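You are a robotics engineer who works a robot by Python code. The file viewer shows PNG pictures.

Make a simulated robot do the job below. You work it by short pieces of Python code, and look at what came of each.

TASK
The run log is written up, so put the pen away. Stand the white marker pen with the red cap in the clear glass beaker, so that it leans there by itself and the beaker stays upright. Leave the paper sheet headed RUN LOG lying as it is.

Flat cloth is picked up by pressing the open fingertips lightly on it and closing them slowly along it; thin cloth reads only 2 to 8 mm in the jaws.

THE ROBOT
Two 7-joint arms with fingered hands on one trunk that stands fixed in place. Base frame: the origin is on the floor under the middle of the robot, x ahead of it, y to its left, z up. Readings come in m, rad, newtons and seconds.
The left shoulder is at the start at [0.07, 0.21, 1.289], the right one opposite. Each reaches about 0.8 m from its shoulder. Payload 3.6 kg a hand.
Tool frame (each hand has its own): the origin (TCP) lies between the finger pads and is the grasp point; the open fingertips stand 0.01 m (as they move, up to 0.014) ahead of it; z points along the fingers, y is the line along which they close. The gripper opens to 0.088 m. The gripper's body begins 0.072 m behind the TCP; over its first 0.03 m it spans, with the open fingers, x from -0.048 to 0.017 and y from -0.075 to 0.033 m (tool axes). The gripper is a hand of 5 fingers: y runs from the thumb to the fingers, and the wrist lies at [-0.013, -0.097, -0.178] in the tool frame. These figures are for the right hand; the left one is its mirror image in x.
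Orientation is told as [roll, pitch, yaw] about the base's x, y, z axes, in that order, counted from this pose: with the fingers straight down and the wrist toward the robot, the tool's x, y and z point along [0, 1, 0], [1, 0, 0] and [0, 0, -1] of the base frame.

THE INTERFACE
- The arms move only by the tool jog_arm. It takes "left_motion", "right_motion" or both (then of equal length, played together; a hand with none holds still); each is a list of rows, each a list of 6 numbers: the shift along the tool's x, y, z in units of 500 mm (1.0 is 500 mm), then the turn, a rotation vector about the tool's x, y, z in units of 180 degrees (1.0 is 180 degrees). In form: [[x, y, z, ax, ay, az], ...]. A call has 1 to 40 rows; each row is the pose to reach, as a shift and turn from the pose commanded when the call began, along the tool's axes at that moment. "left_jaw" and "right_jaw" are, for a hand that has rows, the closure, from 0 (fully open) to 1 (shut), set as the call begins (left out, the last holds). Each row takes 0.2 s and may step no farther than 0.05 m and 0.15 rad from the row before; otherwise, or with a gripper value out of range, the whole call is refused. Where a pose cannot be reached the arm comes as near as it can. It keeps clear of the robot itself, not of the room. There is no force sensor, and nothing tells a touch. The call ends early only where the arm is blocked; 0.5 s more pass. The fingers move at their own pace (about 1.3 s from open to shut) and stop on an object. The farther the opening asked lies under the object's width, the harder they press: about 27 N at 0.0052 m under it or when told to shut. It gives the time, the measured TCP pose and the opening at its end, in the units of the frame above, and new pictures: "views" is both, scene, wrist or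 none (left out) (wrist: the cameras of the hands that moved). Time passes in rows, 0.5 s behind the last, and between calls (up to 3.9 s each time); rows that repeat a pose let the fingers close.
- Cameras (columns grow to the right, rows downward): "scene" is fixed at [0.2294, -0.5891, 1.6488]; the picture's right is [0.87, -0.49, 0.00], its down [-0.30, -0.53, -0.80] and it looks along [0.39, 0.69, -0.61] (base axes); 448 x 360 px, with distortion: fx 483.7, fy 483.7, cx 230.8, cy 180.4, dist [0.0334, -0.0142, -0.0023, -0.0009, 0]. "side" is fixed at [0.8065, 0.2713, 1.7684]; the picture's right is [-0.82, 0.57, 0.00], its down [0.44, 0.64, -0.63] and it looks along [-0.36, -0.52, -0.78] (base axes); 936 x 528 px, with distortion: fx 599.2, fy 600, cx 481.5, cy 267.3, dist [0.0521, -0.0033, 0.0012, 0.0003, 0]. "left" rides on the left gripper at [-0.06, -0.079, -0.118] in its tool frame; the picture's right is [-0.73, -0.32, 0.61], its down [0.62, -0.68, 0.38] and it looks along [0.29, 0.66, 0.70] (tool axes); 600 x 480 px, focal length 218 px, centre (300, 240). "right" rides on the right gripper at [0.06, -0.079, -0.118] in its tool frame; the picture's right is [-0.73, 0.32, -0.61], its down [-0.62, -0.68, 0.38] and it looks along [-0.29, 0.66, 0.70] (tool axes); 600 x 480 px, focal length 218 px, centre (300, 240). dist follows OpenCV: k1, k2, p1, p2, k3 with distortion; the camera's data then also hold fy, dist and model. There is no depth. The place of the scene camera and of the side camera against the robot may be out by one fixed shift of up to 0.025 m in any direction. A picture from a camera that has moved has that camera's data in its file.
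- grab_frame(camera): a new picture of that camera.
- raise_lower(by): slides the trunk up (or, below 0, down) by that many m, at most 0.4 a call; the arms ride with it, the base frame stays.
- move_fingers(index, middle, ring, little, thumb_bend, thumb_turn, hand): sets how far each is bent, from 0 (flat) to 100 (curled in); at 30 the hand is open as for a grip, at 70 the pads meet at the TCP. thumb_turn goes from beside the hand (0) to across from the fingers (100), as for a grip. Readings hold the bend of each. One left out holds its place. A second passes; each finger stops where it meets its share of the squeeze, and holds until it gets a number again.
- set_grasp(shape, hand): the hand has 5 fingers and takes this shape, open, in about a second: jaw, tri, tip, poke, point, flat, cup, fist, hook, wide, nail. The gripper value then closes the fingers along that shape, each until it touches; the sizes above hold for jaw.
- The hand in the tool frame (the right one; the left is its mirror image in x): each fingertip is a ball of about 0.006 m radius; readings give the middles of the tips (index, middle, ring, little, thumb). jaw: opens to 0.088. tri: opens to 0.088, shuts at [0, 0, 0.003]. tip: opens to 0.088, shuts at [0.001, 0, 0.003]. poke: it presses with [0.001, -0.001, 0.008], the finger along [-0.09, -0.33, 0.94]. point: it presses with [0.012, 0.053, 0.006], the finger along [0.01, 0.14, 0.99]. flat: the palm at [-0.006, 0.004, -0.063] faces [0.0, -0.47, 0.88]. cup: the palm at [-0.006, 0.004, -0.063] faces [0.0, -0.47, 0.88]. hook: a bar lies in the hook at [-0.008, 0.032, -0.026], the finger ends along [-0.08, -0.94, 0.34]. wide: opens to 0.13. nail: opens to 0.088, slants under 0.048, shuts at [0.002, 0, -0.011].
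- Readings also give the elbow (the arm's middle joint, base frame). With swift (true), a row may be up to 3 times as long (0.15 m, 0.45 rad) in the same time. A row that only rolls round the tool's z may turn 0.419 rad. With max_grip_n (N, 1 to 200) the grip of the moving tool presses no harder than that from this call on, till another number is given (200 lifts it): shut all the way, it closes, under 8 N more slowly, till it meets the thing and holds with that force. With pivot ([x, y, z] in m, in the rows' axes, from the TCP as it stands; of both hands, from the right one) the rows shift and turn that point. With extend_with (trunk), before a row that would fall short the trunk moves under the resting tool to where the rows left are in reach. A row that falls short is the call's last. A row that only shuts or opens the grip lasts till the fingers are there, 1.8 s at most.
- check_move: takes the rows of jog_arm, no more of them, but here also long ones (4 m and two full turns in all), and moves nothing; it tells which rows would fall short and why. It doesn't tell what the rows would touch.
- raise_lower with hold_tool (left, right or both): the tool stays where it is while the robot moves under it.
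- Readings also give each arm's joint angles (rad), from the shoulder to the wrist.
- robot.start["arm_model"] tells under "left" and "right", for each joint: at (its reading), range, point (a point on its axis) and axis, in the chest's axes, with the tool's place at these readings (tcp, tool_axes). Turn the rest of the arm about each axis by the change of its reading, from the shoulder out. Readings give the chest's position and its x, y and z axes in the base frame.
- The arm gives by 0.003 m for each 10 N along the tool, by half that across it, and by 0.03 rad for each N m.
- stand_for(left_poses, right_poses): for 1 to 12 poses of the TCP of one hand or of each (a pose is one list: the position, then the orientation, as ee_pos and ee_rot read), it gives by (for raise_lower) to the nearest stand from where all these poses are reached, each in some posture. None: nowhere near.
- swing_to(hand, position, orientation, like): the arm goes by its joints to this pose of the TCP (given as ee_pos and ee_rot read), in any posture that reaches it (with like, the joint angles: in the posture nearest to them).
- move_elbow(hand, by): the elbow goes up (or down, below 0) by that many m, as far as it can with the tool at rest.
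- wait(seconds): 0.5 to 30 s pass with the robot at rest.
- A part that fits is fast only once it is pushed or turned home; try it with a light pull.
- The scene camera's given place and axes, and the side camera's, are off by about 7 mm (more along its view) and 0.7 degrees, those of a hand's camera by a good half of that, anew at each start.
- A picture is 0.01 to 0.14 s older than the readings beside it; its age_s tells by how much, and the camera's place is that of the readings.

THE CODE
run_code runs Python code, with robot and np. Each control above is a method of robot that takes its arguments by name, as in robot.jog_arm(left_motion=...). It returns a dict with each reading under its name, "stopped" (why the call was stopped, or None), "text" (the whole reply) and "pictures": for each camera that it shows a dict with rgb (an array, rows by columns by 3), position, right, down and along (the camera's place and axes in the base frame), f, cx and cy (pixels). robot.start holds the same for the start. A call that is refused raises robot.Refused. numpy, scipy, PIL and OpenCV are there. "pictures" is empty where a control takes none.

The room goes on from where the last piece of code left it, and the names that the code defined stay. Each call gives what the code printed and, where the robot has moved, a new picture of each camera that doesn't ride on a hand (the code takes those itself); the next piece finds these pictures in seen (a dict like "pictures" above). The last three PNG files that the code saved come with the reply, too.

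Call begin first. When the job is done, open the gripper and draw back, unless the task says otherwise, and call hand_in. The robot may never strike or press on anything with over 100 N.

Request:
begin()

```text
The code runs in /workdir/runs/start0.
t: 0.0
left_ee_pos: [0.5409, 0.1199, 1.3081]
left_ee_rot: [0.0, 0.002, 0.0]
left_gripper_width: 0.0878
left_shape: jaw
left_bend: [30.0, 30.0, 30.0, 30.0, 30.0, 97.0]
left_fingertips: [[-0.0054, 0.0494, 0.0023], [0.0095, 0.0505, 0.0024], [0.0225, 0.05, 0.0007], [0.0354, 0.0475, -0.0167], [0.0003, -0.0501, 0.0017]]
left_joint angles: [2.164, 0.658, -1.707, 1.754, 1.497, -1.412, 1.105]
left_elbow: [0.2877, 0.3743, 1.4342]
right_ee_pos: [0.4001, -0.2541, 1.3489]
right_ee_rot: [0.002, 0.001, -0.003]
right_gripper_width: 0.0873
right_shape: jaw
right_bend: [30.0, 30.0, 30.0, 30.0, 30.0, 97.0]
right_fingertips: [[0.0047, 0.0492, 0.0011], [-0.0088, 0.0495, 0.0032], [-0.0229, 0.0506, 0.0005], [-0.0361, 0.0481, -0.0162], [-0.0008, -0.0495, 0.0003]]
right_joint angles: [0.052, 2.168, 0.572, 2.147, 1.934, -1.227, 0.85]
right_elbow: [0.0846, -0.4564, 1.4769]
trunk travel left (down, up): [-0.825, 0.115]
chest position: [0.0034, -0.0008, 1.2887]
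chest axes: [[1.0, 0.0002, -0.0022], [-0.0002, 1.0, 0.0005], [0.0022, -0.0005, 1.0]]
at 0 s; pictures: scene, side
```

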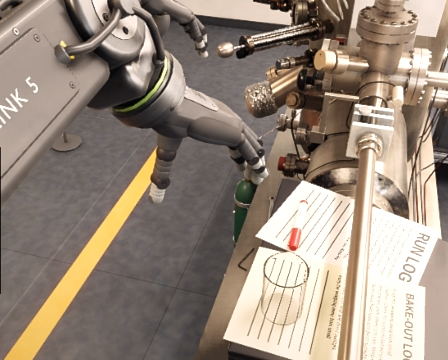

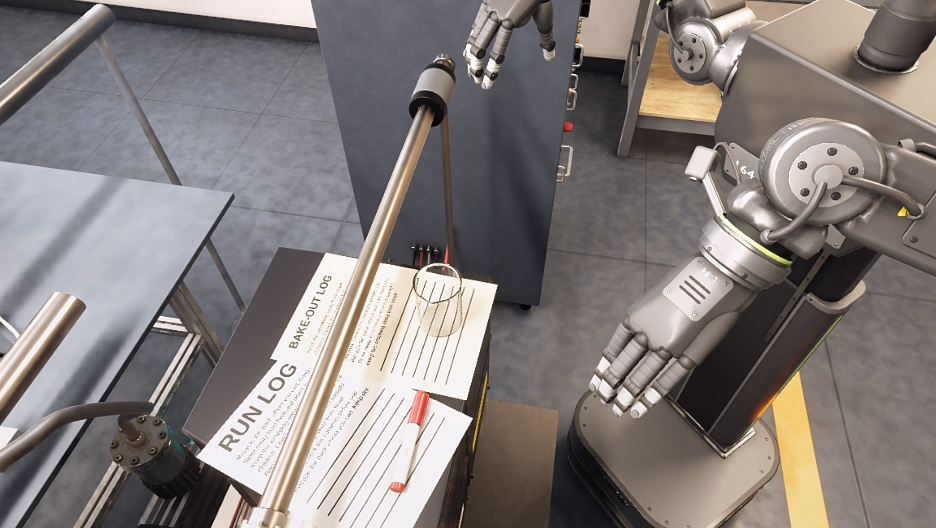

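```python
import numpy as np, cv2
from PIL import Image
print(robot.start.keys())
print(robot.start['arm_model'])
for k,v in robot.start['pictures'].items():
    print(k,{a:b for a,b in v.items() if a!='rgb'})
P={}
for c in ['scene','side','left','right']:
    r=robot.grab_frame(camera=c)
    P[c]=r['pictures'][c]
    print(c,{a:b for a,b in P[c].items() if a!='rgb'})
Image.fromarray(P['left']['rgb']).resize((1200,960),Image.LANCZOS).save('l.png')
Image.fromarray(P['right']['rgb']).resize((1200,960),Image.LANCZOS).save('r.png')
Image.fromarray(P['scene']['rgb']).resize((448*3,360*3),Image.LANCZOS).save('s.png')
```

```text
dict_keys(['stopped', 'text', 't', 'left_ee_pos', 'left_ee_rot', 'left_gripper_width', 'left_shape', 'left_bend', 'left_fingertips', 'left_joint angles', 'left_elbow', 'right_ee_pos', 'right_ee_rot', 'right_gripper_width', 'right_shape', 'right_bend', 'right_fingertips', 'right_joint angles', 'right_elbow', 'trunk travel left (down, up)', 'chest position', 'chest axes', 'pictures', 'arm_model'])
{'left': {'at': [2.16421, 0.65764, -1.7078, 1.75336, 1.49749, -1.41197, 1.10462], 'range': [[-1.15192, 2.96706], [-0.40143, 2.56563], [-2.56563, 2.56563], [0.03491, 2.51327], [-2.86234, 2.86234], [-1.41372, 1.41372], [-3.00197, 3.00197]], 'point': [[0.0672, 0.143, 0.0002], [0.0672, 0.2109, 0.0002], [0.1275, 0.2672, 0.041], [0.285, 0.3757, 0.1429], [0.3487, 0.3069, 0.1701], [0.4377, 0.1322, 0.1984], [0.4709, 0.1322, 0.1546]], 'axis': [[0.0, -1.0, 0.0005], [-0.561, 0.0004, 0.8278], [-0.6552, -0.6115, -0.4437], [0.4866, 0.1077, -0.867], [-0.4494, 0.8819, -0.1427], [-0.7115, -0.4499, -0.5397], [-0.6045, 0.0003, 0.7966]], 'slides': [False, False, False, False, False, False, False], 'tcp': [0.5351, 0.1195, 0.0209], 'tool_axes': [[-0.0002, 1.0, -0.0005], [1.0, 0.0002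, 0.0033], [0.0033, -0.0005, -1.0]]}, 'right': {'at': [0.05236, 2.16718, 0.57247, 2.14623, 1.93452, -1.22679, 0.84928], 'range': [[-1.15192, 2.96706], [-0.40143, 2.56563], [-2.56563, 2.56563], [0.03491, 2.51327], [-2.86234, 2.86234], [-1.41372, 1.41372], [-3.00197, 3.00197]], 'point': [[0.0672, -0.1417, 0.0004], [0.0672, -0.2097, 0.0004], [0.0644, -0.2858, 0.052], [0.0815, -0.4545, 0.1869], [0.159, -0.4042, 0.2185], [0.2976, -0.2645, 0.24], [0.3309, -0.2645, 0.1962]], 'axis': [[0.0, -1.0, 0.0005], [-0.9985, 0.0, -0.0545], [-0.0306, -0.8271, 0.5612], [-0.5788, 0.4724, 0.6647], [0.7003, 0.7055, 0.1085], [0.5963, -0.6618, 0.4544], [0.6056, -0.0007, -0.7958]], 'slides': [False, False, False, False, False, False, False], 'tcp': [0.3954, -0.2519, 0.0626], 'tool_axes': [[0.0017, 1.0, 0.0004], [1.0, -0.0017, 0.0047], [0.0047, 0.0004, -1.0]]}}
scene {'position': array([ 0.2294, -0.5891,  1.6488]), 'right': array([ 0.869 , -0.4949,  0.    ]), 'down': array([-0.3   , -0.5268, -0.7953]), 'along': array([ 0.3935,  0.6911, -0.6063]), 'f': 483.7, 'cx': 230.8, 'cy': 180.4, 'fy': 483.7, 'dist': array([ 0.0334, -0.0142, -0.0023, -0.0009,  0.    ]), 'model': 'radial', 'age_s': 0.083}
right {'position': array([ 0.3227, -0.1932,  1.4677]), 'right': array([ 0.3216, -0.7266,  0.6071]), 'down': array([-0.6816, -0.6227, -0.3843]), 'along': array([ 0.6573, -0.2902, -0.6955]), 'f': 217.8, 'cx': 300.0, 'cy': 240.0, 'age_s': 0.104}
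left {'position': array([0.4608, 0.059 , 1.4249]), 'right': array([-0.3241, -0.7261, -0.6064]), 'down': array([-0.6821,  0.6235, -0.3821]), 'along': array([ 0.6556,  0.2898, -0.6973]), 'f': 217.8, 'cx': 300.0, 'cy': 240.0, 'age_s': 0.099}
side {'position': array([0.8065, 0.2713, 1.7684]), 'right': array([-0.8221,  0.5693,  0.    ]), 'down': array([ 0.4422,  0.6385, -0.6299]), 'along': array([-0.3586, -0.5178, -0.7767]), 'f': 599.2, 'cx': 481.5, 'cy': 267.3, 'fy': 600.0, 'dist': array([ 0.0521, -0.0033,  0.0012,  0.0003,  0.    ]), 'model': 'radial', 'age_s': 0.094}
scene {'position': array([ 0.2294, -0.5891,  1.6488]), 'right': array([ 0.869 , -0.4949,  0.    ]), 'down': array([-0.3   , -0.5268, -0.7953]), 'along': array([ 0.3935,  0.6911, -0.6063]), 'f': 483.7, 'cx': 230.8, 'cy': 180.4, 'fy': 483.7, 'dist': array([ 0.0334, -0.0142, -0.0023, -0.0009,  0.    ]), 'model': 'radial', 'age_s': 0.083}
side {'position': array([0.8065, 0.2713, 1.7684]), 'right': array([-0.8221,  0.5693,  0.    ]), 'down': array([ 0.4422,  0.6385, -0.6299]), 'along': array([-0.3586, -0.5178, -0.7767]), 'f': 599.2, 'cx': 481.5, 'cy': 267.3, 'fy': 600.0, 'dist': array([ 0.0521, -0.0033,  0.0012,  0.0003,  0.    ]), 'model': 'radial', 'age_s': 0.094}
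left {'position': array([0.4608, 0.059 , 1.4249]), 'right': array([-0.3241, -0.7261, -0.6064]), 'down': array([-0.6821,  0.6235, -0.3821]), 'along': array([ 0.6556,  0.2898, -0.6973]), 'f': 217.8, 'cx': 300.0, 'cy': 240.0, 'age_s': 0.099}
right {'position': array([ 0.3227, -0.1932,  1.4677]), 'right': array([ 0.3216, -0.7266,  0.6071]), 'down': array([-0.6816, -0.6227, -0.3843]), 'along': array([ 0.6573, -0.2902, -0.6955]), 'f': 217.8, 'cx': 300.0, 'cy': 240.0, 'age_s': 0.104}
at 0 s; pictures: l.png, r.png, s.png
```

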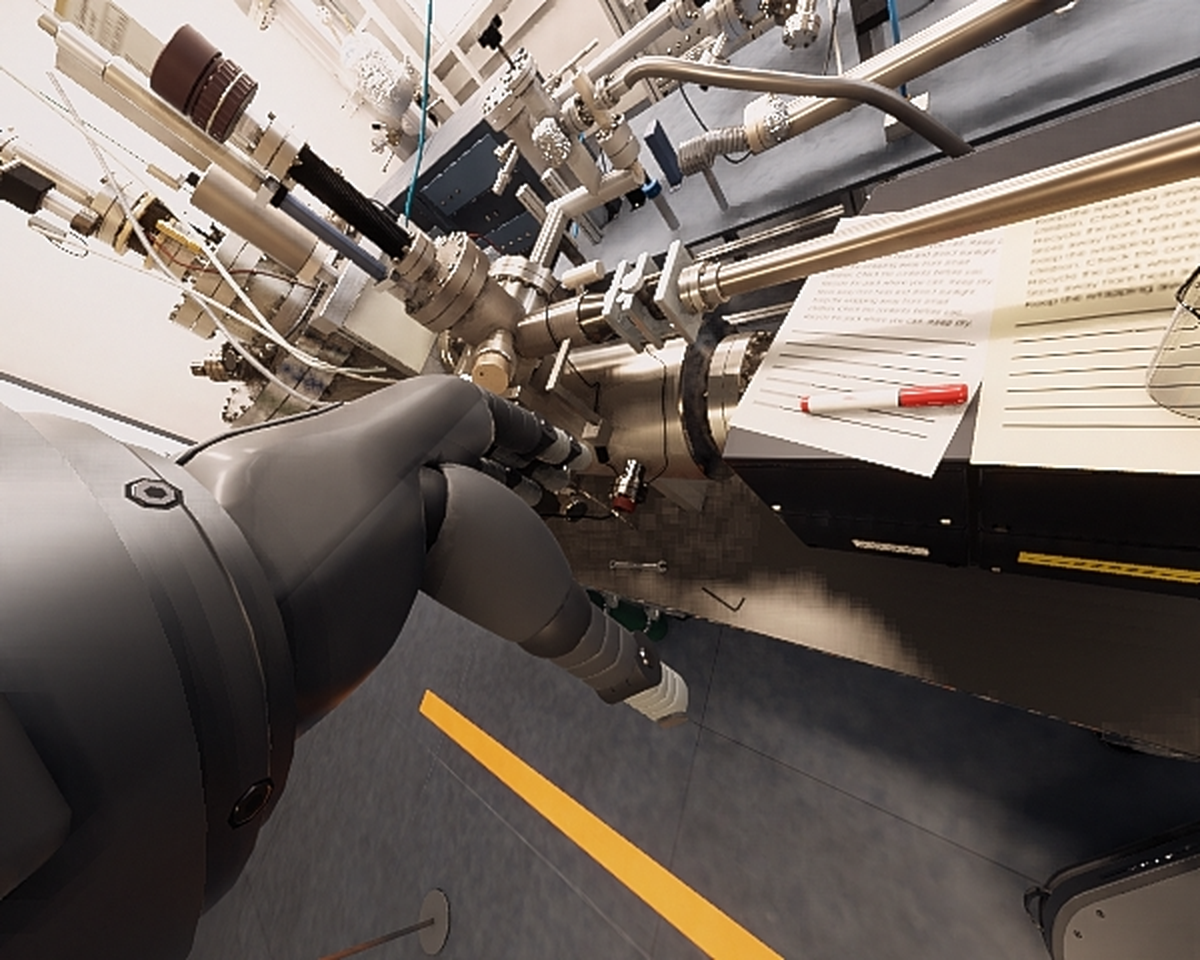

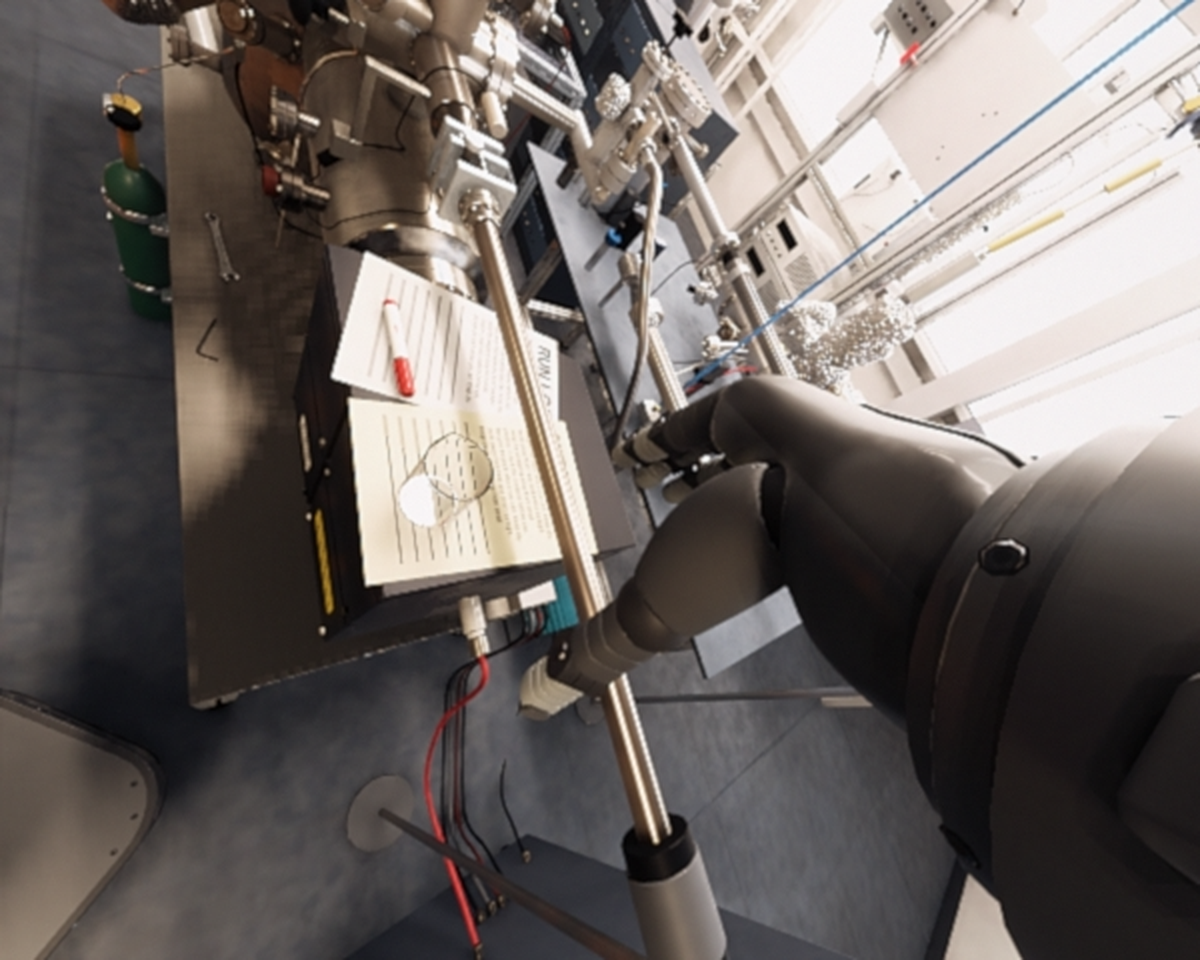

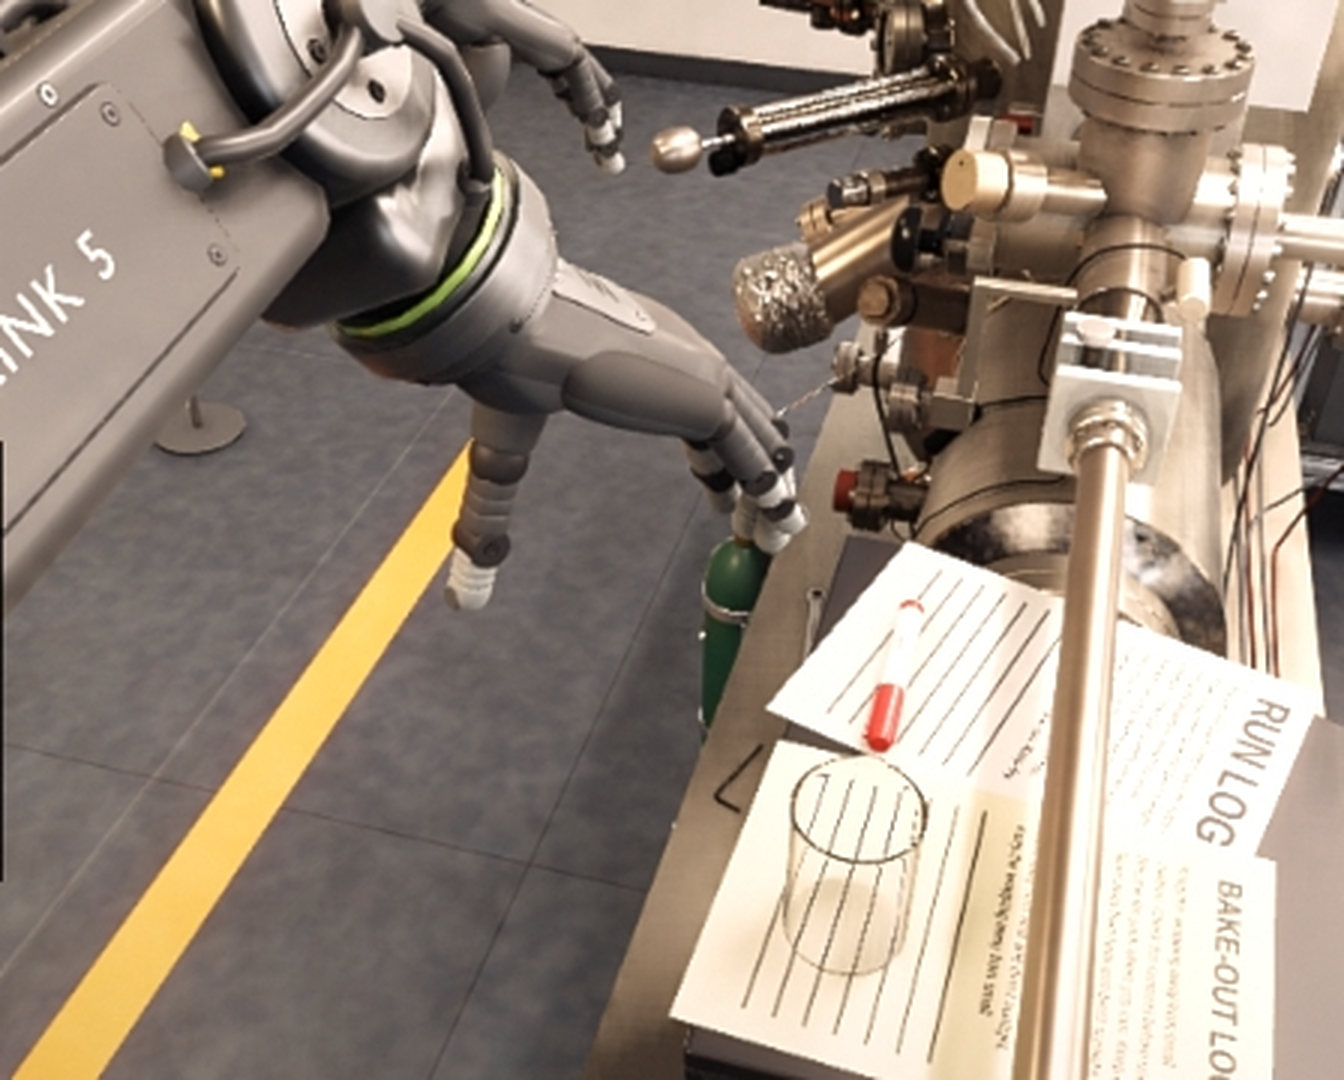

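```python
def crop(p,x0,y0,x1,y1,s,name,grid=10):
    im=np.array(Image.fromarray(p['rgb'][y0:y1,x0:x1]).resize(((x1-x0)*s,(y1-y0)*s),Image.BICUBIC))
    im=im.copy()
    for x in range((x0//grid+1)*grid,x1,grid):
        X=int((x-x0+0.5)*s); cv2.line(im,(X,0),(X,8),(0,0,255),1)
        if x%(2*grid)==0: cv2.putText(im,str(x),(X-12,20),cv2.FONT_HERSHEY_SIMPLEX,0.4,(0,0,255),1)
    for y in range((y0//grid+1)*grid,y1,grid):
        Y=int((y-y0+0.5)*s); cv2.line(im,(0,Y),(8,Y),(0,0,255),1)
        if y%(2*grid)==0: cv2.putText(im,str(y),(10,Y+4),cv2.FONT_HERSHEY_SIMPLEX,0.4,(0,0,255),1)
    Image.fromarray(im).save(name)
crop(P['side'],340,240,520,510,5,'a.png')
crop(P['scene'],230,170,360,350,7,'b.png')
crop(P['right'],150,120,300,300,7,'c.png')
```

```text
at 0 s; pictures: a.png, b.png, c.png
```

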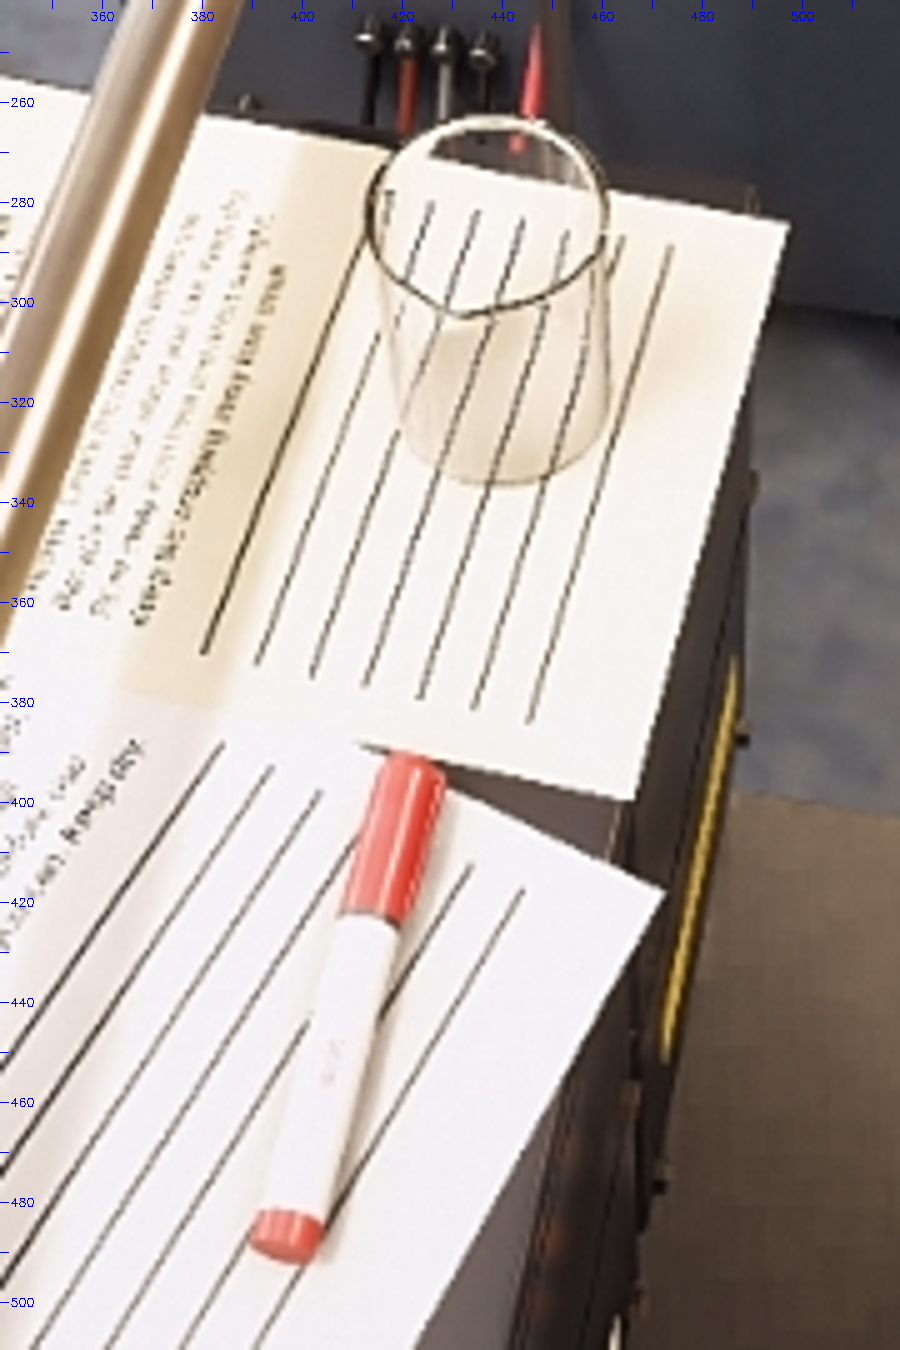

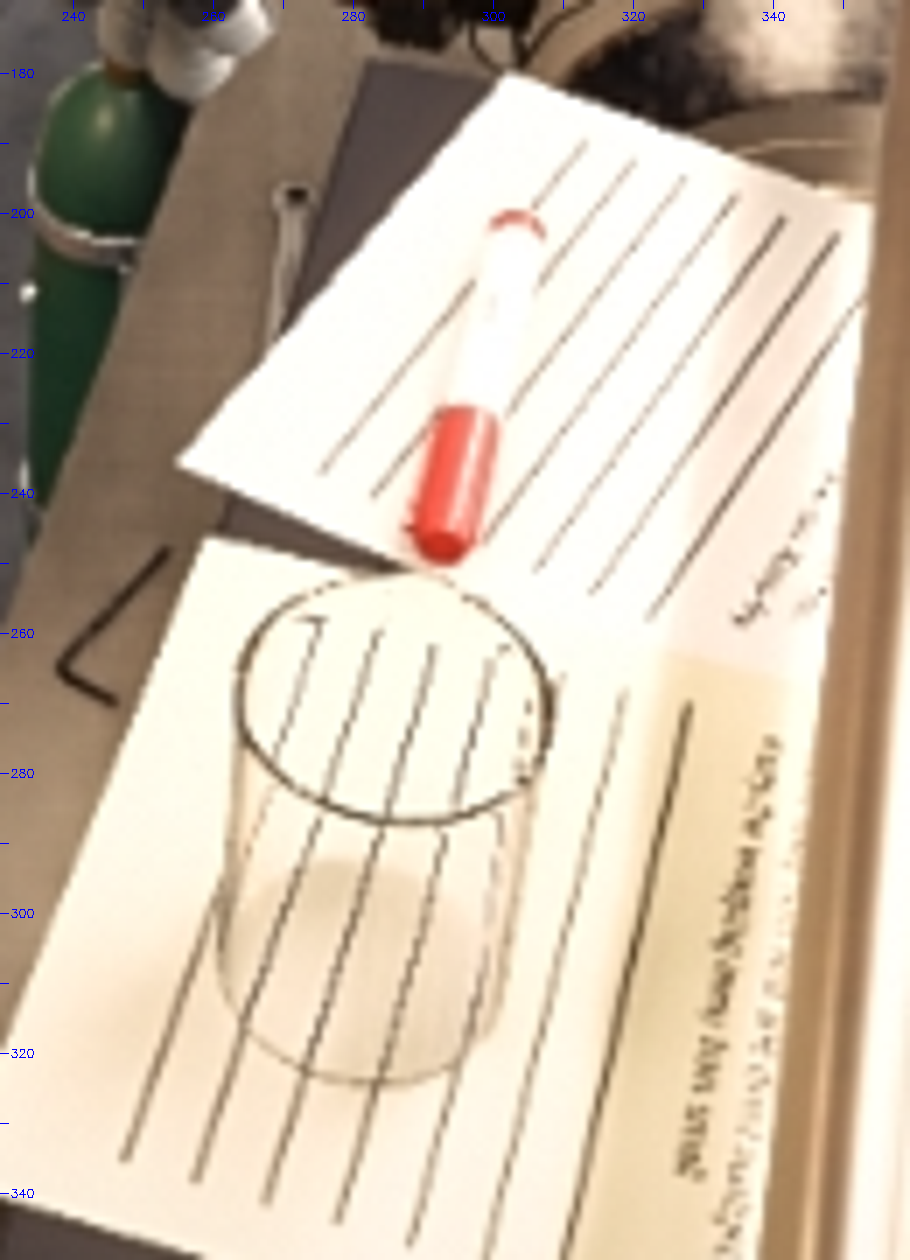

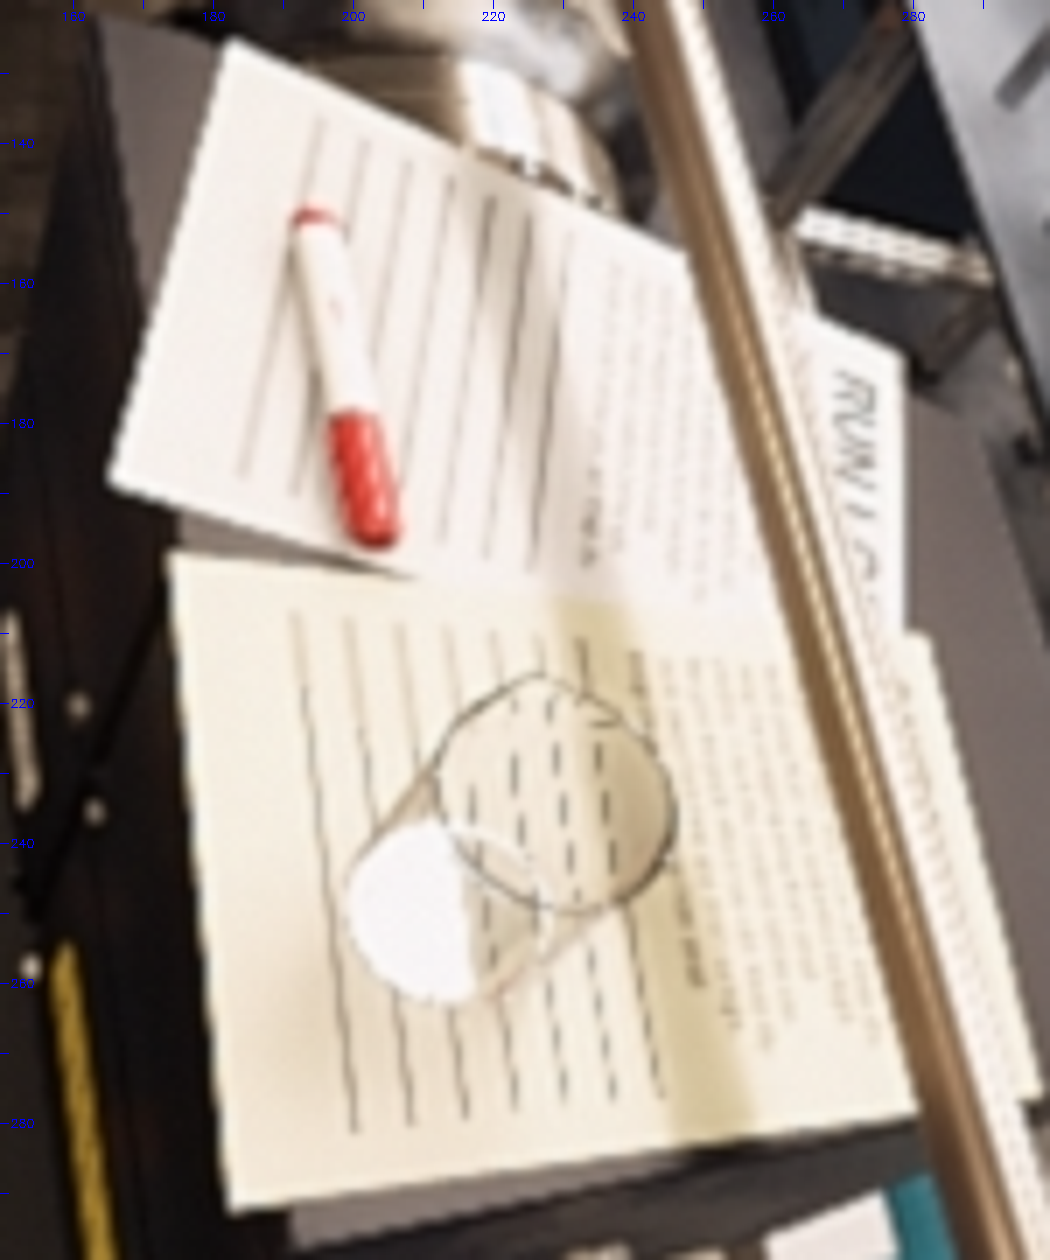

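```python
def ray(p,u,v):
    fy=p.get('fy',p['f'])
    if 'dist' in p:
        K=np.array([[p['f'],0,p['cx']],[0,fy,p['cy']],[0,0,1]])
        x,y=cv2.undistortPoints(np.array([[[u,v]]],float),K,np.array(p['dist']))[0,0]
    else:
        x=(u-p['cx'])/p['f']; y=(v-p['cy'])/fy
    d=x*np.array(p['right'])+y*np.array(p['down'])+np.array(p['along'])
    return np.array(p['position']),d/np.linalg.norm(d)
def proj(p,X):
    X=np.atleast_2d(X)-p['position']
    c=np.stack([X@p['right'],X@p['down'],X@p['along']],1)
    x=c[:,0]/c[:,2]; y=c[:,1]/c[:,2]
    if 'dist' in p:
        k1,k2,p1,p2,k3=p['dist']; r2=x*x+y*y; f=1+k1*r2+k2*r2**2+k3*r2**3
        x,y=x*f+2*p1*x*y+p2*(r2+2*x*x), y*f+p1*(r2+2*y*y)+2*p2*x*y
    return np.stack([p['f']*x+p['cx'],p.get('fy',p['f'])*y+p['cy']],1)
def tri(obs):
    A=np.zeros((3,3));b=np.zeros(3);R=[]
    for p,u,v in obs:
        o,d=ray(p,u,v);M=np.eye(3)-np.outer(d,d);A+=M;b+=M@o;R.append((o,M))
    X=np.linalg.solve(A,b)
    return X,[round(float(np.linalg.norm(M@(X-o))),4) for o,M in R]
def onz(p,u,v,z):
    o,d=ray(p,u,v); return o+d*(z-o[2])/d[2]
np.set_printoptions(precision=4,suppress=True)
S,D,L,R=P['scene'],P['side'],P['left'],P['right']
pts={
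'runlog near corner':[(S,254.7,235.3),(D,472.5,417.6),(R,164.7,188.8),(L,466,238.5)],
'bake near-left corner':[(S,258.3,246.2),(D,466,399.5),(R,173.4,198.2),(L,485.5,231.5)],
'bake near-right corner':[(S,223.3,338.5),(D,497.3,284.5),(R,181.8,292.5)],
'runlog left corner':[(S,302,179.7),(R,182.3,124.7),(L,364.5,213)],
'cap end':[(S,292.7,247.3),(D,423,393),(R,202.8,195.5),(L,483,196.5)],
'cap joint':[(S,296,230),(D,413.5,424),(R,200,179.5),(L,449,199)],
'tail':[(S,303.3,202),(D,396.4,488),(R,194.3,151),(L,400.5,202)],
'rim c':[(S,285.7,268.8),(D,437.3,281.7),(R,228.7,233.5)],
'bottom c':[(S,280.6,307.7),(D,440.5,320),(R,213.5,250)],
}
for k,o in pts.items(): print(k,*tri(o))
crop(P['left'],340,90,600,260,5,'a.png')
```

```text
runlog near corner [ 0.6101 -0.0362  1.0028] [0.012, 0.0066, 0.0125, 0.0028]
bake near-left corner [ 0.6023 -0.0629  1.0031] [0.0125, 0.0062, 0.0124, 0.0024]
bake near-right corner [ 0.4484 -0.2022  1.0015] [0.0105, 0.0055, 0.0122]
runlog left corner [0.7781 0.0522 1.0185] [0.0062, 0.0111, 0.0057]
cap end [ 0.6494 -0.1015  1.0125] [0.01, 0.0061, 0.0116, 0.0018]
cap joint [ 0.6825 -0.0688  1.0124] [0.0117, 0.0056, 0.0128, 0.0013]
tail [ 0.7429 -0.009   1.0124] [0.0111, 0.006, 0.0124, 0.0019]
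rim c [ 0.5583 -0.1979  1.0946] [0.0088, 0.0055, 0.0108]
bottom c [ 0.5593 -0.197   1.0003] [0.011, 0.0059, 0.0128]
at 0 s; pictures: a.png
```

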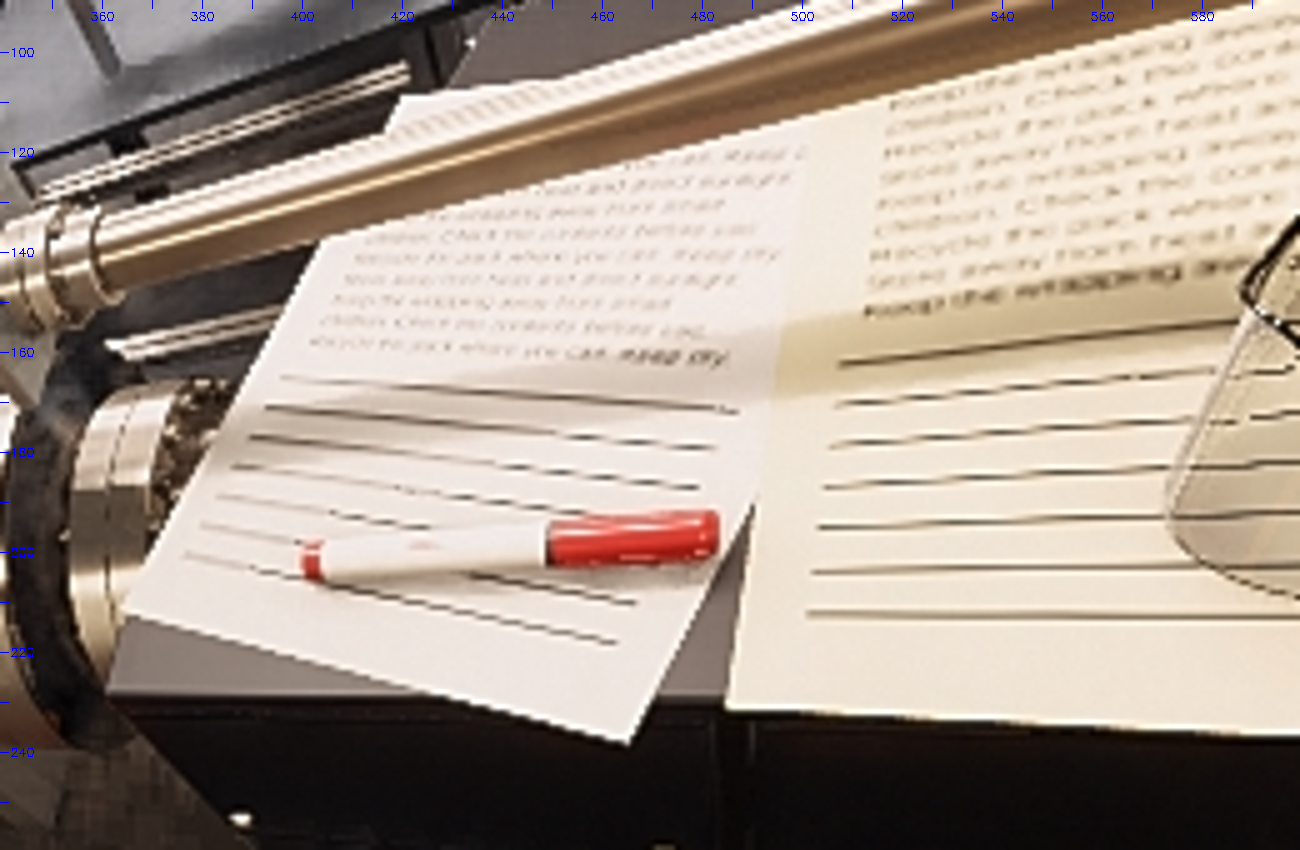

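```python
crop(P['side'],440,0,580,100,8,'a.png')
crop(P['side'],570,330,690,430,8,'b.png')
crop(P['scene'],130,20,290,220,6,'c.png')
from scipy.spatial.transform import Rotation as Rot
R0=np.array([[0,1,0],[1,0,0],[0,0,-1.]]).T
def Rof(rpy): return Rot.from_euler('xyz',rpy).as_matrix()@R0
def rpyof(Rm): return Rot.from_matrix(Rm@R0.T).as_euler('xyz')
st=robot.start
for h in ['left','right']:
    T=np.array(st[h+'_ee_pos'])+np.array(st[h+'_fingertips'])@Rof(st[h+'_ee_rot']).T
    print(h,T); 
    for n,c in P.items(): print(n,proj(c,T).round(1).tolist())
```

```text
left [[0.5903 0.1145 1.3057]
 [0.5914 0.1294 1.3056]
 [0.5909 0.1424 1.3073]
 [0.5884 0.1553 1.3247]
 [0.4908 0.1202 1.3065]]
scene [[210.7, 60.8], [207.3, 57.6], [203.6, 54.1], [198.6, 42.3], [155.6, 71.3]]
side [[584.2, 378.6], [594.9, 392.4], [606.1, 402.9], [622.9, 403.6], [671.6, 327.6]]
left [[288.2, 230.3], [275.7, 240.5], [264.3, 249.3], [239.3, 253.5], [332.0, 354.3]]
right [[42.2, -100.7], [25.8, -118.0], [8.4, -137.5], [-20.5, -192.1], [-149.2, -169.9]]
right [[ 0.4493 -0.2495  1.3478]
 [ 0.4496 -0.263   1.3456]
 [ 0.4506 -0.2772  1.3483]
 [ 0.4481 -0.2904  1.365 ]
 [ 0.3506 -0.2548  1.3486]]
scene [[252.9, 175.2], [260.0, 183.6], [268.6, 188.7], [274.8, 183.2], [167.6, 207.9]]
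side [[479.1, 79.8], [472.7, 76.0], [465.5, 68.9], [460.9, 50.8], [541.1, 51.0]]
left [[-1085.5, 1022.6], [-1069.3, 1020.9], [-962.9, 985.2], [-645.0, 838.5], [-313.3, 420.8]]
right [[310.5, 233.9], [320.1, 244.5], [333.7, 252.5], [358.1, 257.4], [266.0, 359.1]]
at 0 s; pictures: a.png, b.png, c.png
```

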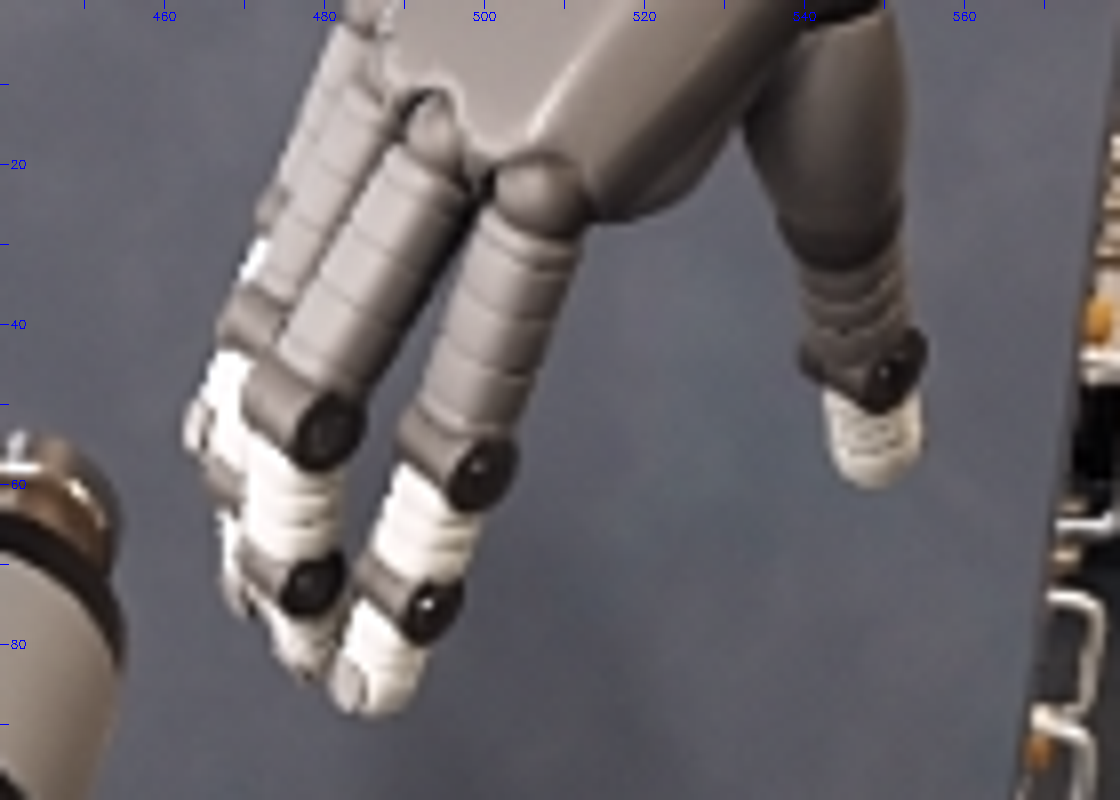

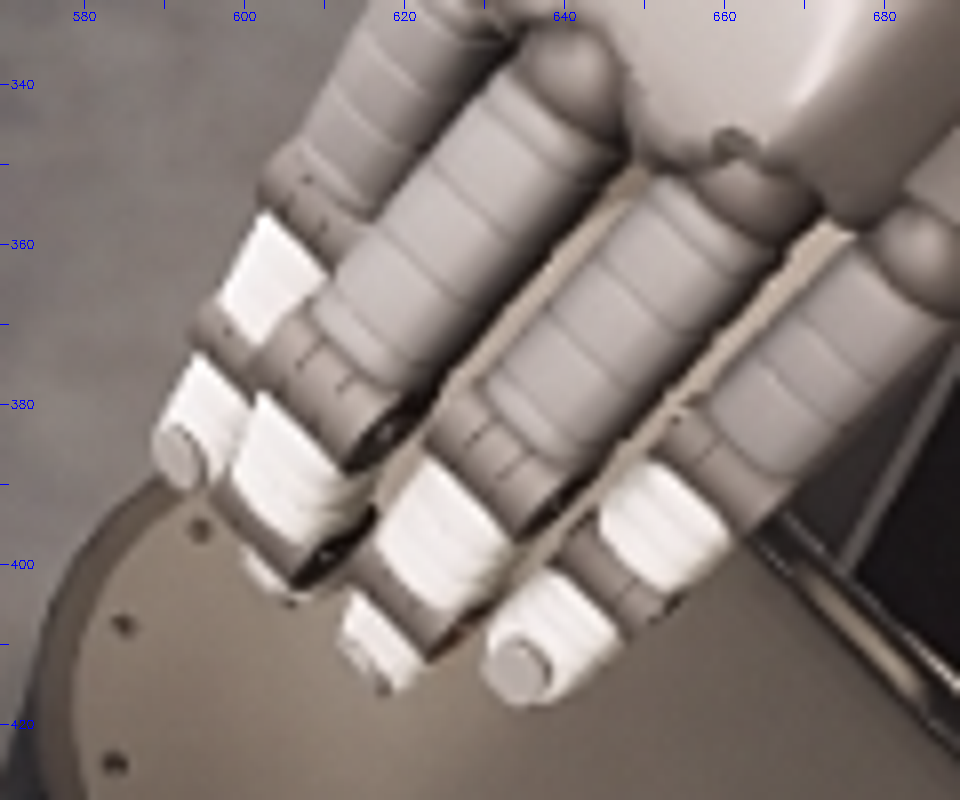

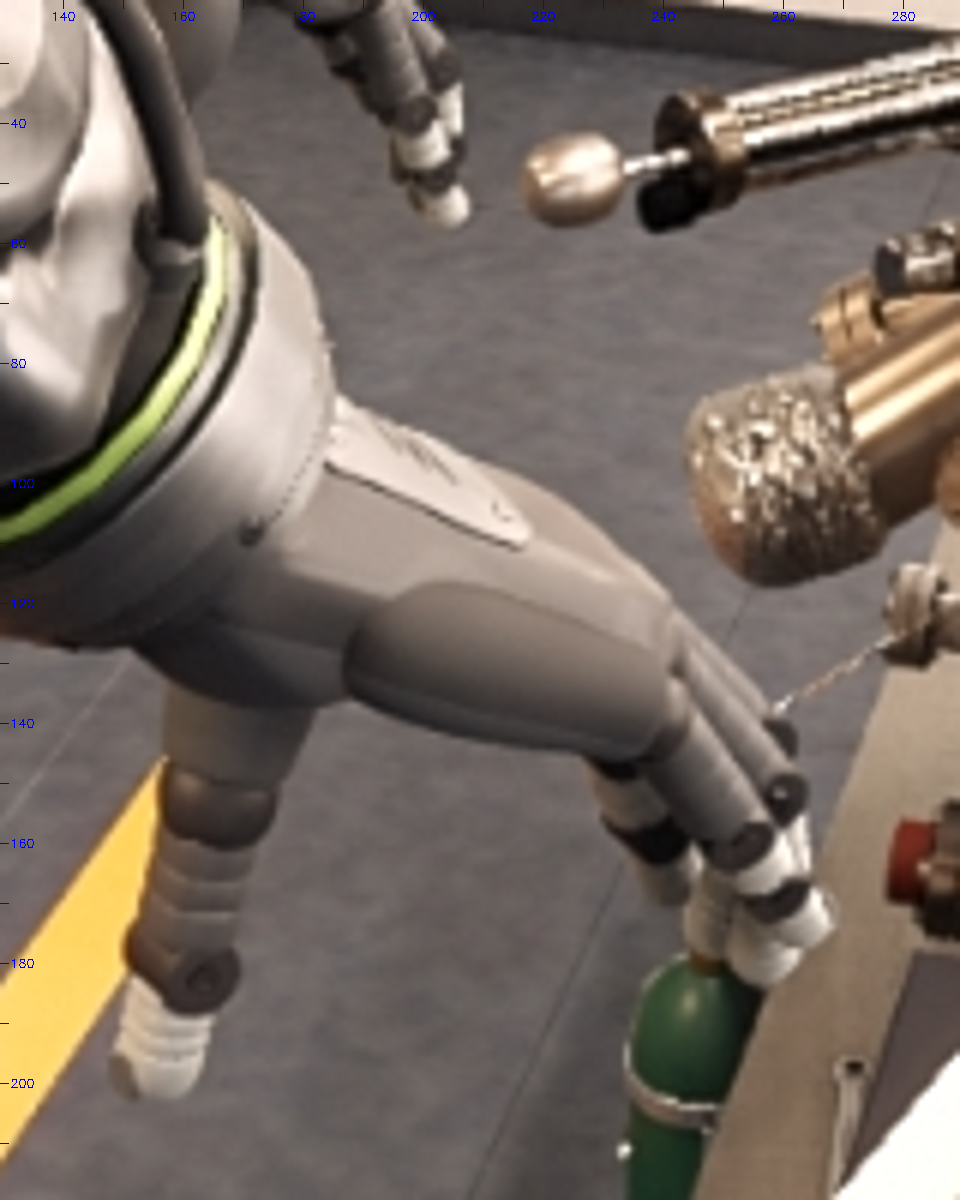

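```python
from scipy.optimize import least_squares
TL=np.array(st['left_ee_pos'])+np.array(st['left_fingertips'])@Rof(st['left_ee_rot']).T
TR=np.array(st['right_ee_pos'])+np.array(st['right_fingertips'])@Rof(st['right_ee_rot']).T
def adj(p,d):
    q=dict(p); M=np.stack([p['right'],p['down'],p['along']],1)
    M2=M@Rot.from_rotvec(d[3:]).as_matrix()
    q['position']=p['position']+M@d[:3]; q['right'],q['down'],q['along']=M2.T
    return q
cams=['scene','side','left','right']
known=[('side',P['side'],TR[0],486.5,84.5),('side',P['side'],TR[4],548.5,55.5),('side',P['side'],TL[0],594,384.5),('side',P['side'],TL[3],635.5,411),
('scene',P['scene'],TR[4],156,196.5),('scene',P['scene'],TR[0],241,165.5),('scene',P['scene'],TL[0],203.5,53.5),('scene',P['scene'],TR[2],256.5,178)]
nm={id(S):'scene',id(D):'side',id(L):'left',id(R):'right'}
obs={k:[(nm[id(p)],p,u,v) for p,u,v in o] for k,o in pts.items()}
obs['runlog left corner']=[('scene',S,302,179.7),('right',R,182.3,124.7),('left',L,364.5,213)]
def BA(obs,known,verbose=True):
    names=list(obs)
    X0=np.array([tri([(p,u,v) for c,p,u,v in obs[k]])[0] for k in names])
    def res(x):
        d={c:x[6*i:6*i+6] for i,c in enumerate(cams)}; X=x[24:].reshape(-1,3); r=[]
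        for c in cams:
            s=(0.014,0.012) if c in('scene','side') else (0.003,0.006)
            r+=list(d[c][:3]/s[0])+list(d[c][3:]/s[1])
        for c,p,Xk,u,v in known: r+=list((proj(adj(p,d[c]),Xk)[0]-[u,v])/1.5)
        for k,Xk in zip(names,X):
            for c,p,u,v in obs[k]: r+=list((proj(adj(p,d[c]),Xk)[0]-[u,v])/0.7)
        return np.array(r)
    s=least_squares(res,np.r_[np.zeros(24),X0.ravel()],loss='soft_l1')
    d={c:s.x[6*i:6*i+6] for i,c in enumerate(cams)}; X=dict(zip(names,s.x[24:].reshape(-1,3)))
    if verbose:
        for c in cams: print(c,d[c])
        for k in names: print(k,X[k],[ (proj(adj(p,d[c]),X[k])[0]-[u,v]).round(1).tolist() for c,p,u,v in obs[k]])
        print([(proj(adj(p,d[c]),Xk)[0]-[u,v]).round(1).tolist() for c,p,Xk,u,v in known])
    return d,X
CAL,XP=BA(obs,known)
C={c:adj(P[c],CAL[c]) for c in cams}
# rod
rod=[('side',(428,110),(272,505)),('scene',(367,155),(355,355)),('right',(243,112),(326,415)),('left',(362,140.5),(595,79))]
N=[];bb=[]
for c,a,b in rod:
    o,d1=ray(C[c],*a);_,d2=ray(C[c],*b);n=np.cross(d1,d2);n/=np.linalg.norm(n);N.append(n);bb.append(n@o)
N=np.array(N);bb=np.array(bb);u,s_,vt=np.linalg.svd(N);dr=vt[-1]*np.sign(vt[-1][0])
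p0=np.linalg.lstsq(np.vstack([N,dr]),np.r_[bb,dr@np.array([.7,-.1,1.2])],rcond=None)[0]
print('rod',p0,dr,N@p0-bb)
```

```text
scene [ 0.0065  0.0082 -0.0019 -0.0041  0.0113 -0.0143]
side [-0.0091 -0.0043  0.001   0.0016  0.0003 -0.0011]
left [ 0.0009 -0.0007 -0.0011  0.0045  0.002   0.002 ]
right [-0.001   0.0021 -0.001  -0.003  -0.0063 -0.0023]
runlog near corner [ 0.6143 -0.0434  0.9943] [[0.0, 0.5], [-0.1, -0.2], [0.0, -0.7], [-0.1, 0.2]]
bake near-left corner [ 0.6064 -0.0707  0.9944] [[0.5, -0.1], [0.2, -0.1], [-0.1, 0.3], [-0.1, 0.0]]
bake near-right corner [ 0.4516 -0.212   0.994 ] [[-0.3, -0.1], [-0.3, 0.1], [0.1, 0.1]]
runlog left corner [0.7961 0.0538 0.9975] [[-0.5, 0.2], [-0.1, 0.3], [-0.5, -0.7]]
cap end [ 0.6539 -0.1098  1.0039] [[-0.5, -0.4], [-0.5, -0.1], [0.0, 1.0], [-0.1, 0.1]]
cap joint [ 0.6877 -0.0765  1.0042] [[0.5, -0.2], [0.3, 0.3], [-0.2, -0.1], [0.6, -0.2]]
tail [ 0.7486 -0.0159  1.0045] [[0.0, 0.0], [-0.1, 0.0], [0.1, -0.5], [0.4, 0.2]]
rim c [ 0.5627 -0.2073  1.0879] [[0.1, -0.0], [0.3, 0.1], [0.3, 0.1]]
bottom c [ 0.5637 -0.2065  0.9925] [[0.4, 0.0], [0.2, -0.1], [-0.3, -0.1]]
[[0.2, -0.3], [-0.1, -0.2], [0.8, 0.5], [-1.1, -0.5], [-0.8, -0.3], [0.4, 0.0], [-0.3, 0.1], [0.0, 0.8]]
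rod [ 0.7651 -0.1566  1.0913] [0.6929 0.7199 0.0399] [ 0.0001 -0.0007  0.0029 -0.0022]
at 0 s; pictures: none, as the robot has not moved
```

```python
up=np.array([0,0,1.])
ap=XP['tail']-XP['cap end']; print(np.linalg.norm(ap)); ap[2]=0; ap/=np.linalg.norm(ap); bp=np.cross(ap,up); print(ap,bp)
Rg=np.stack([ap,bp,-up],1); print(np.linalg.det(Rg),rpyof(Rg))
pg=XP['cap end']+0.018*ap
def Rrel(head_deg,phi_deg):
    h=np.radians(head_deg);ph=np.radians(phi_deg);f=np.array([np.cos(h),np.sin(h),0])
    z=f*np.cos(ph)-up*np.sin(ph);x=-up*np.cos(ph)-f*np.sin(ph);return np.stack([x,np.cross(z,x),z],1)
def pose(p,Rm): return [float(v) for v in list(p)+list(rpyof(Rm))]
pb=XP['rim c'].copy()
poses=[pose(pg,Rg),pose(pg+0.12*up,Rg),pose([pb[0],pb[1]-0.013,1.118],Rrel(-90,15)),pose([pb[0],pb[1],1.25],Rrel(-90,15))]
for p in poses: print(np.round(p,3),robot.stand_for(left_poses=[p])['text'])
print(robot.stand_for(left_poses=poses)['text'])
state=robot.start
def cur(h,s=None):
    s=s or state; return np.array(s[h+'_ee_pos']),Rof(s[h+'_ee_rot'])
def mkrows(h,targets,step=0.03,rstep=0.1):
    p0,Rm0=cur(h); rows=[]; pa,Ra=p0,Rm0
    for pt,Rt in targets:
        pt=np.array(pt,float); rv=Rot.from_matrix(Ra.T@Rt).as_rotvec()
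        n=int(max(1,np.ceil(np.linalg.norm(pt-pa)/step),np.ceil(np.linalg.norm(rv)/rstep)))
        for i in range(1,n+1):
            p=pa+(pt-pa)*i/n; Rm=Ra@Rot.from_rotvec(rv*i/n).as_matrix()
            rows.append([float(v) for v in list(Rm0.T@(p-p0)/0.5)+list(Rot.from_matrix(Rm0.T@Rm).as_rotvec()/np.pi)])
        pa,Ra=pt,Rt
    return rows
rows=mkrows('left',[(pg+0.2*up,Rg),(pg,Rg),(pg+0.15*up,Rg),([pb[0],pb[1],1.25],Rrel(-90,15)),([pb[0],pb[1]-0.013,1.118],Rrel(-90,15))],0.06,0.15)
print(len(rows)); print(robot.check_move(left_motion=rows)['text'])
```

```text
0.13338571969728635
[0.7101 0.7041 0.    ] [ 0.7041 -0.7101  0.    ]
1.0000000000000002 [ 0.      0.     -0.7897]
[ 0.667 -0.097  1.004  0.     0.    -0.79 ] by: None
[ 0.667 -0.097  1.124  0.     0.    -0.79 ] by: None
[ 0.563 -0.22   1.118 -1.309  0.     0.   ] by: -0.1
[ 0.563 -0.207  1.25  -1.309  0.     0.   ] by: 0.0
by: None
26
every row is in reach
left fingertips at the last pose, as now bent (base frame): [[0.611, -0.225, 1.123], [0.612, -0.222, 1.109], [0.612, -0.215, 1.096], [0.61, -0.197, 1.088], [0.512, -0.222, 1.118]]
at 0 s; pictures: scene, side
```

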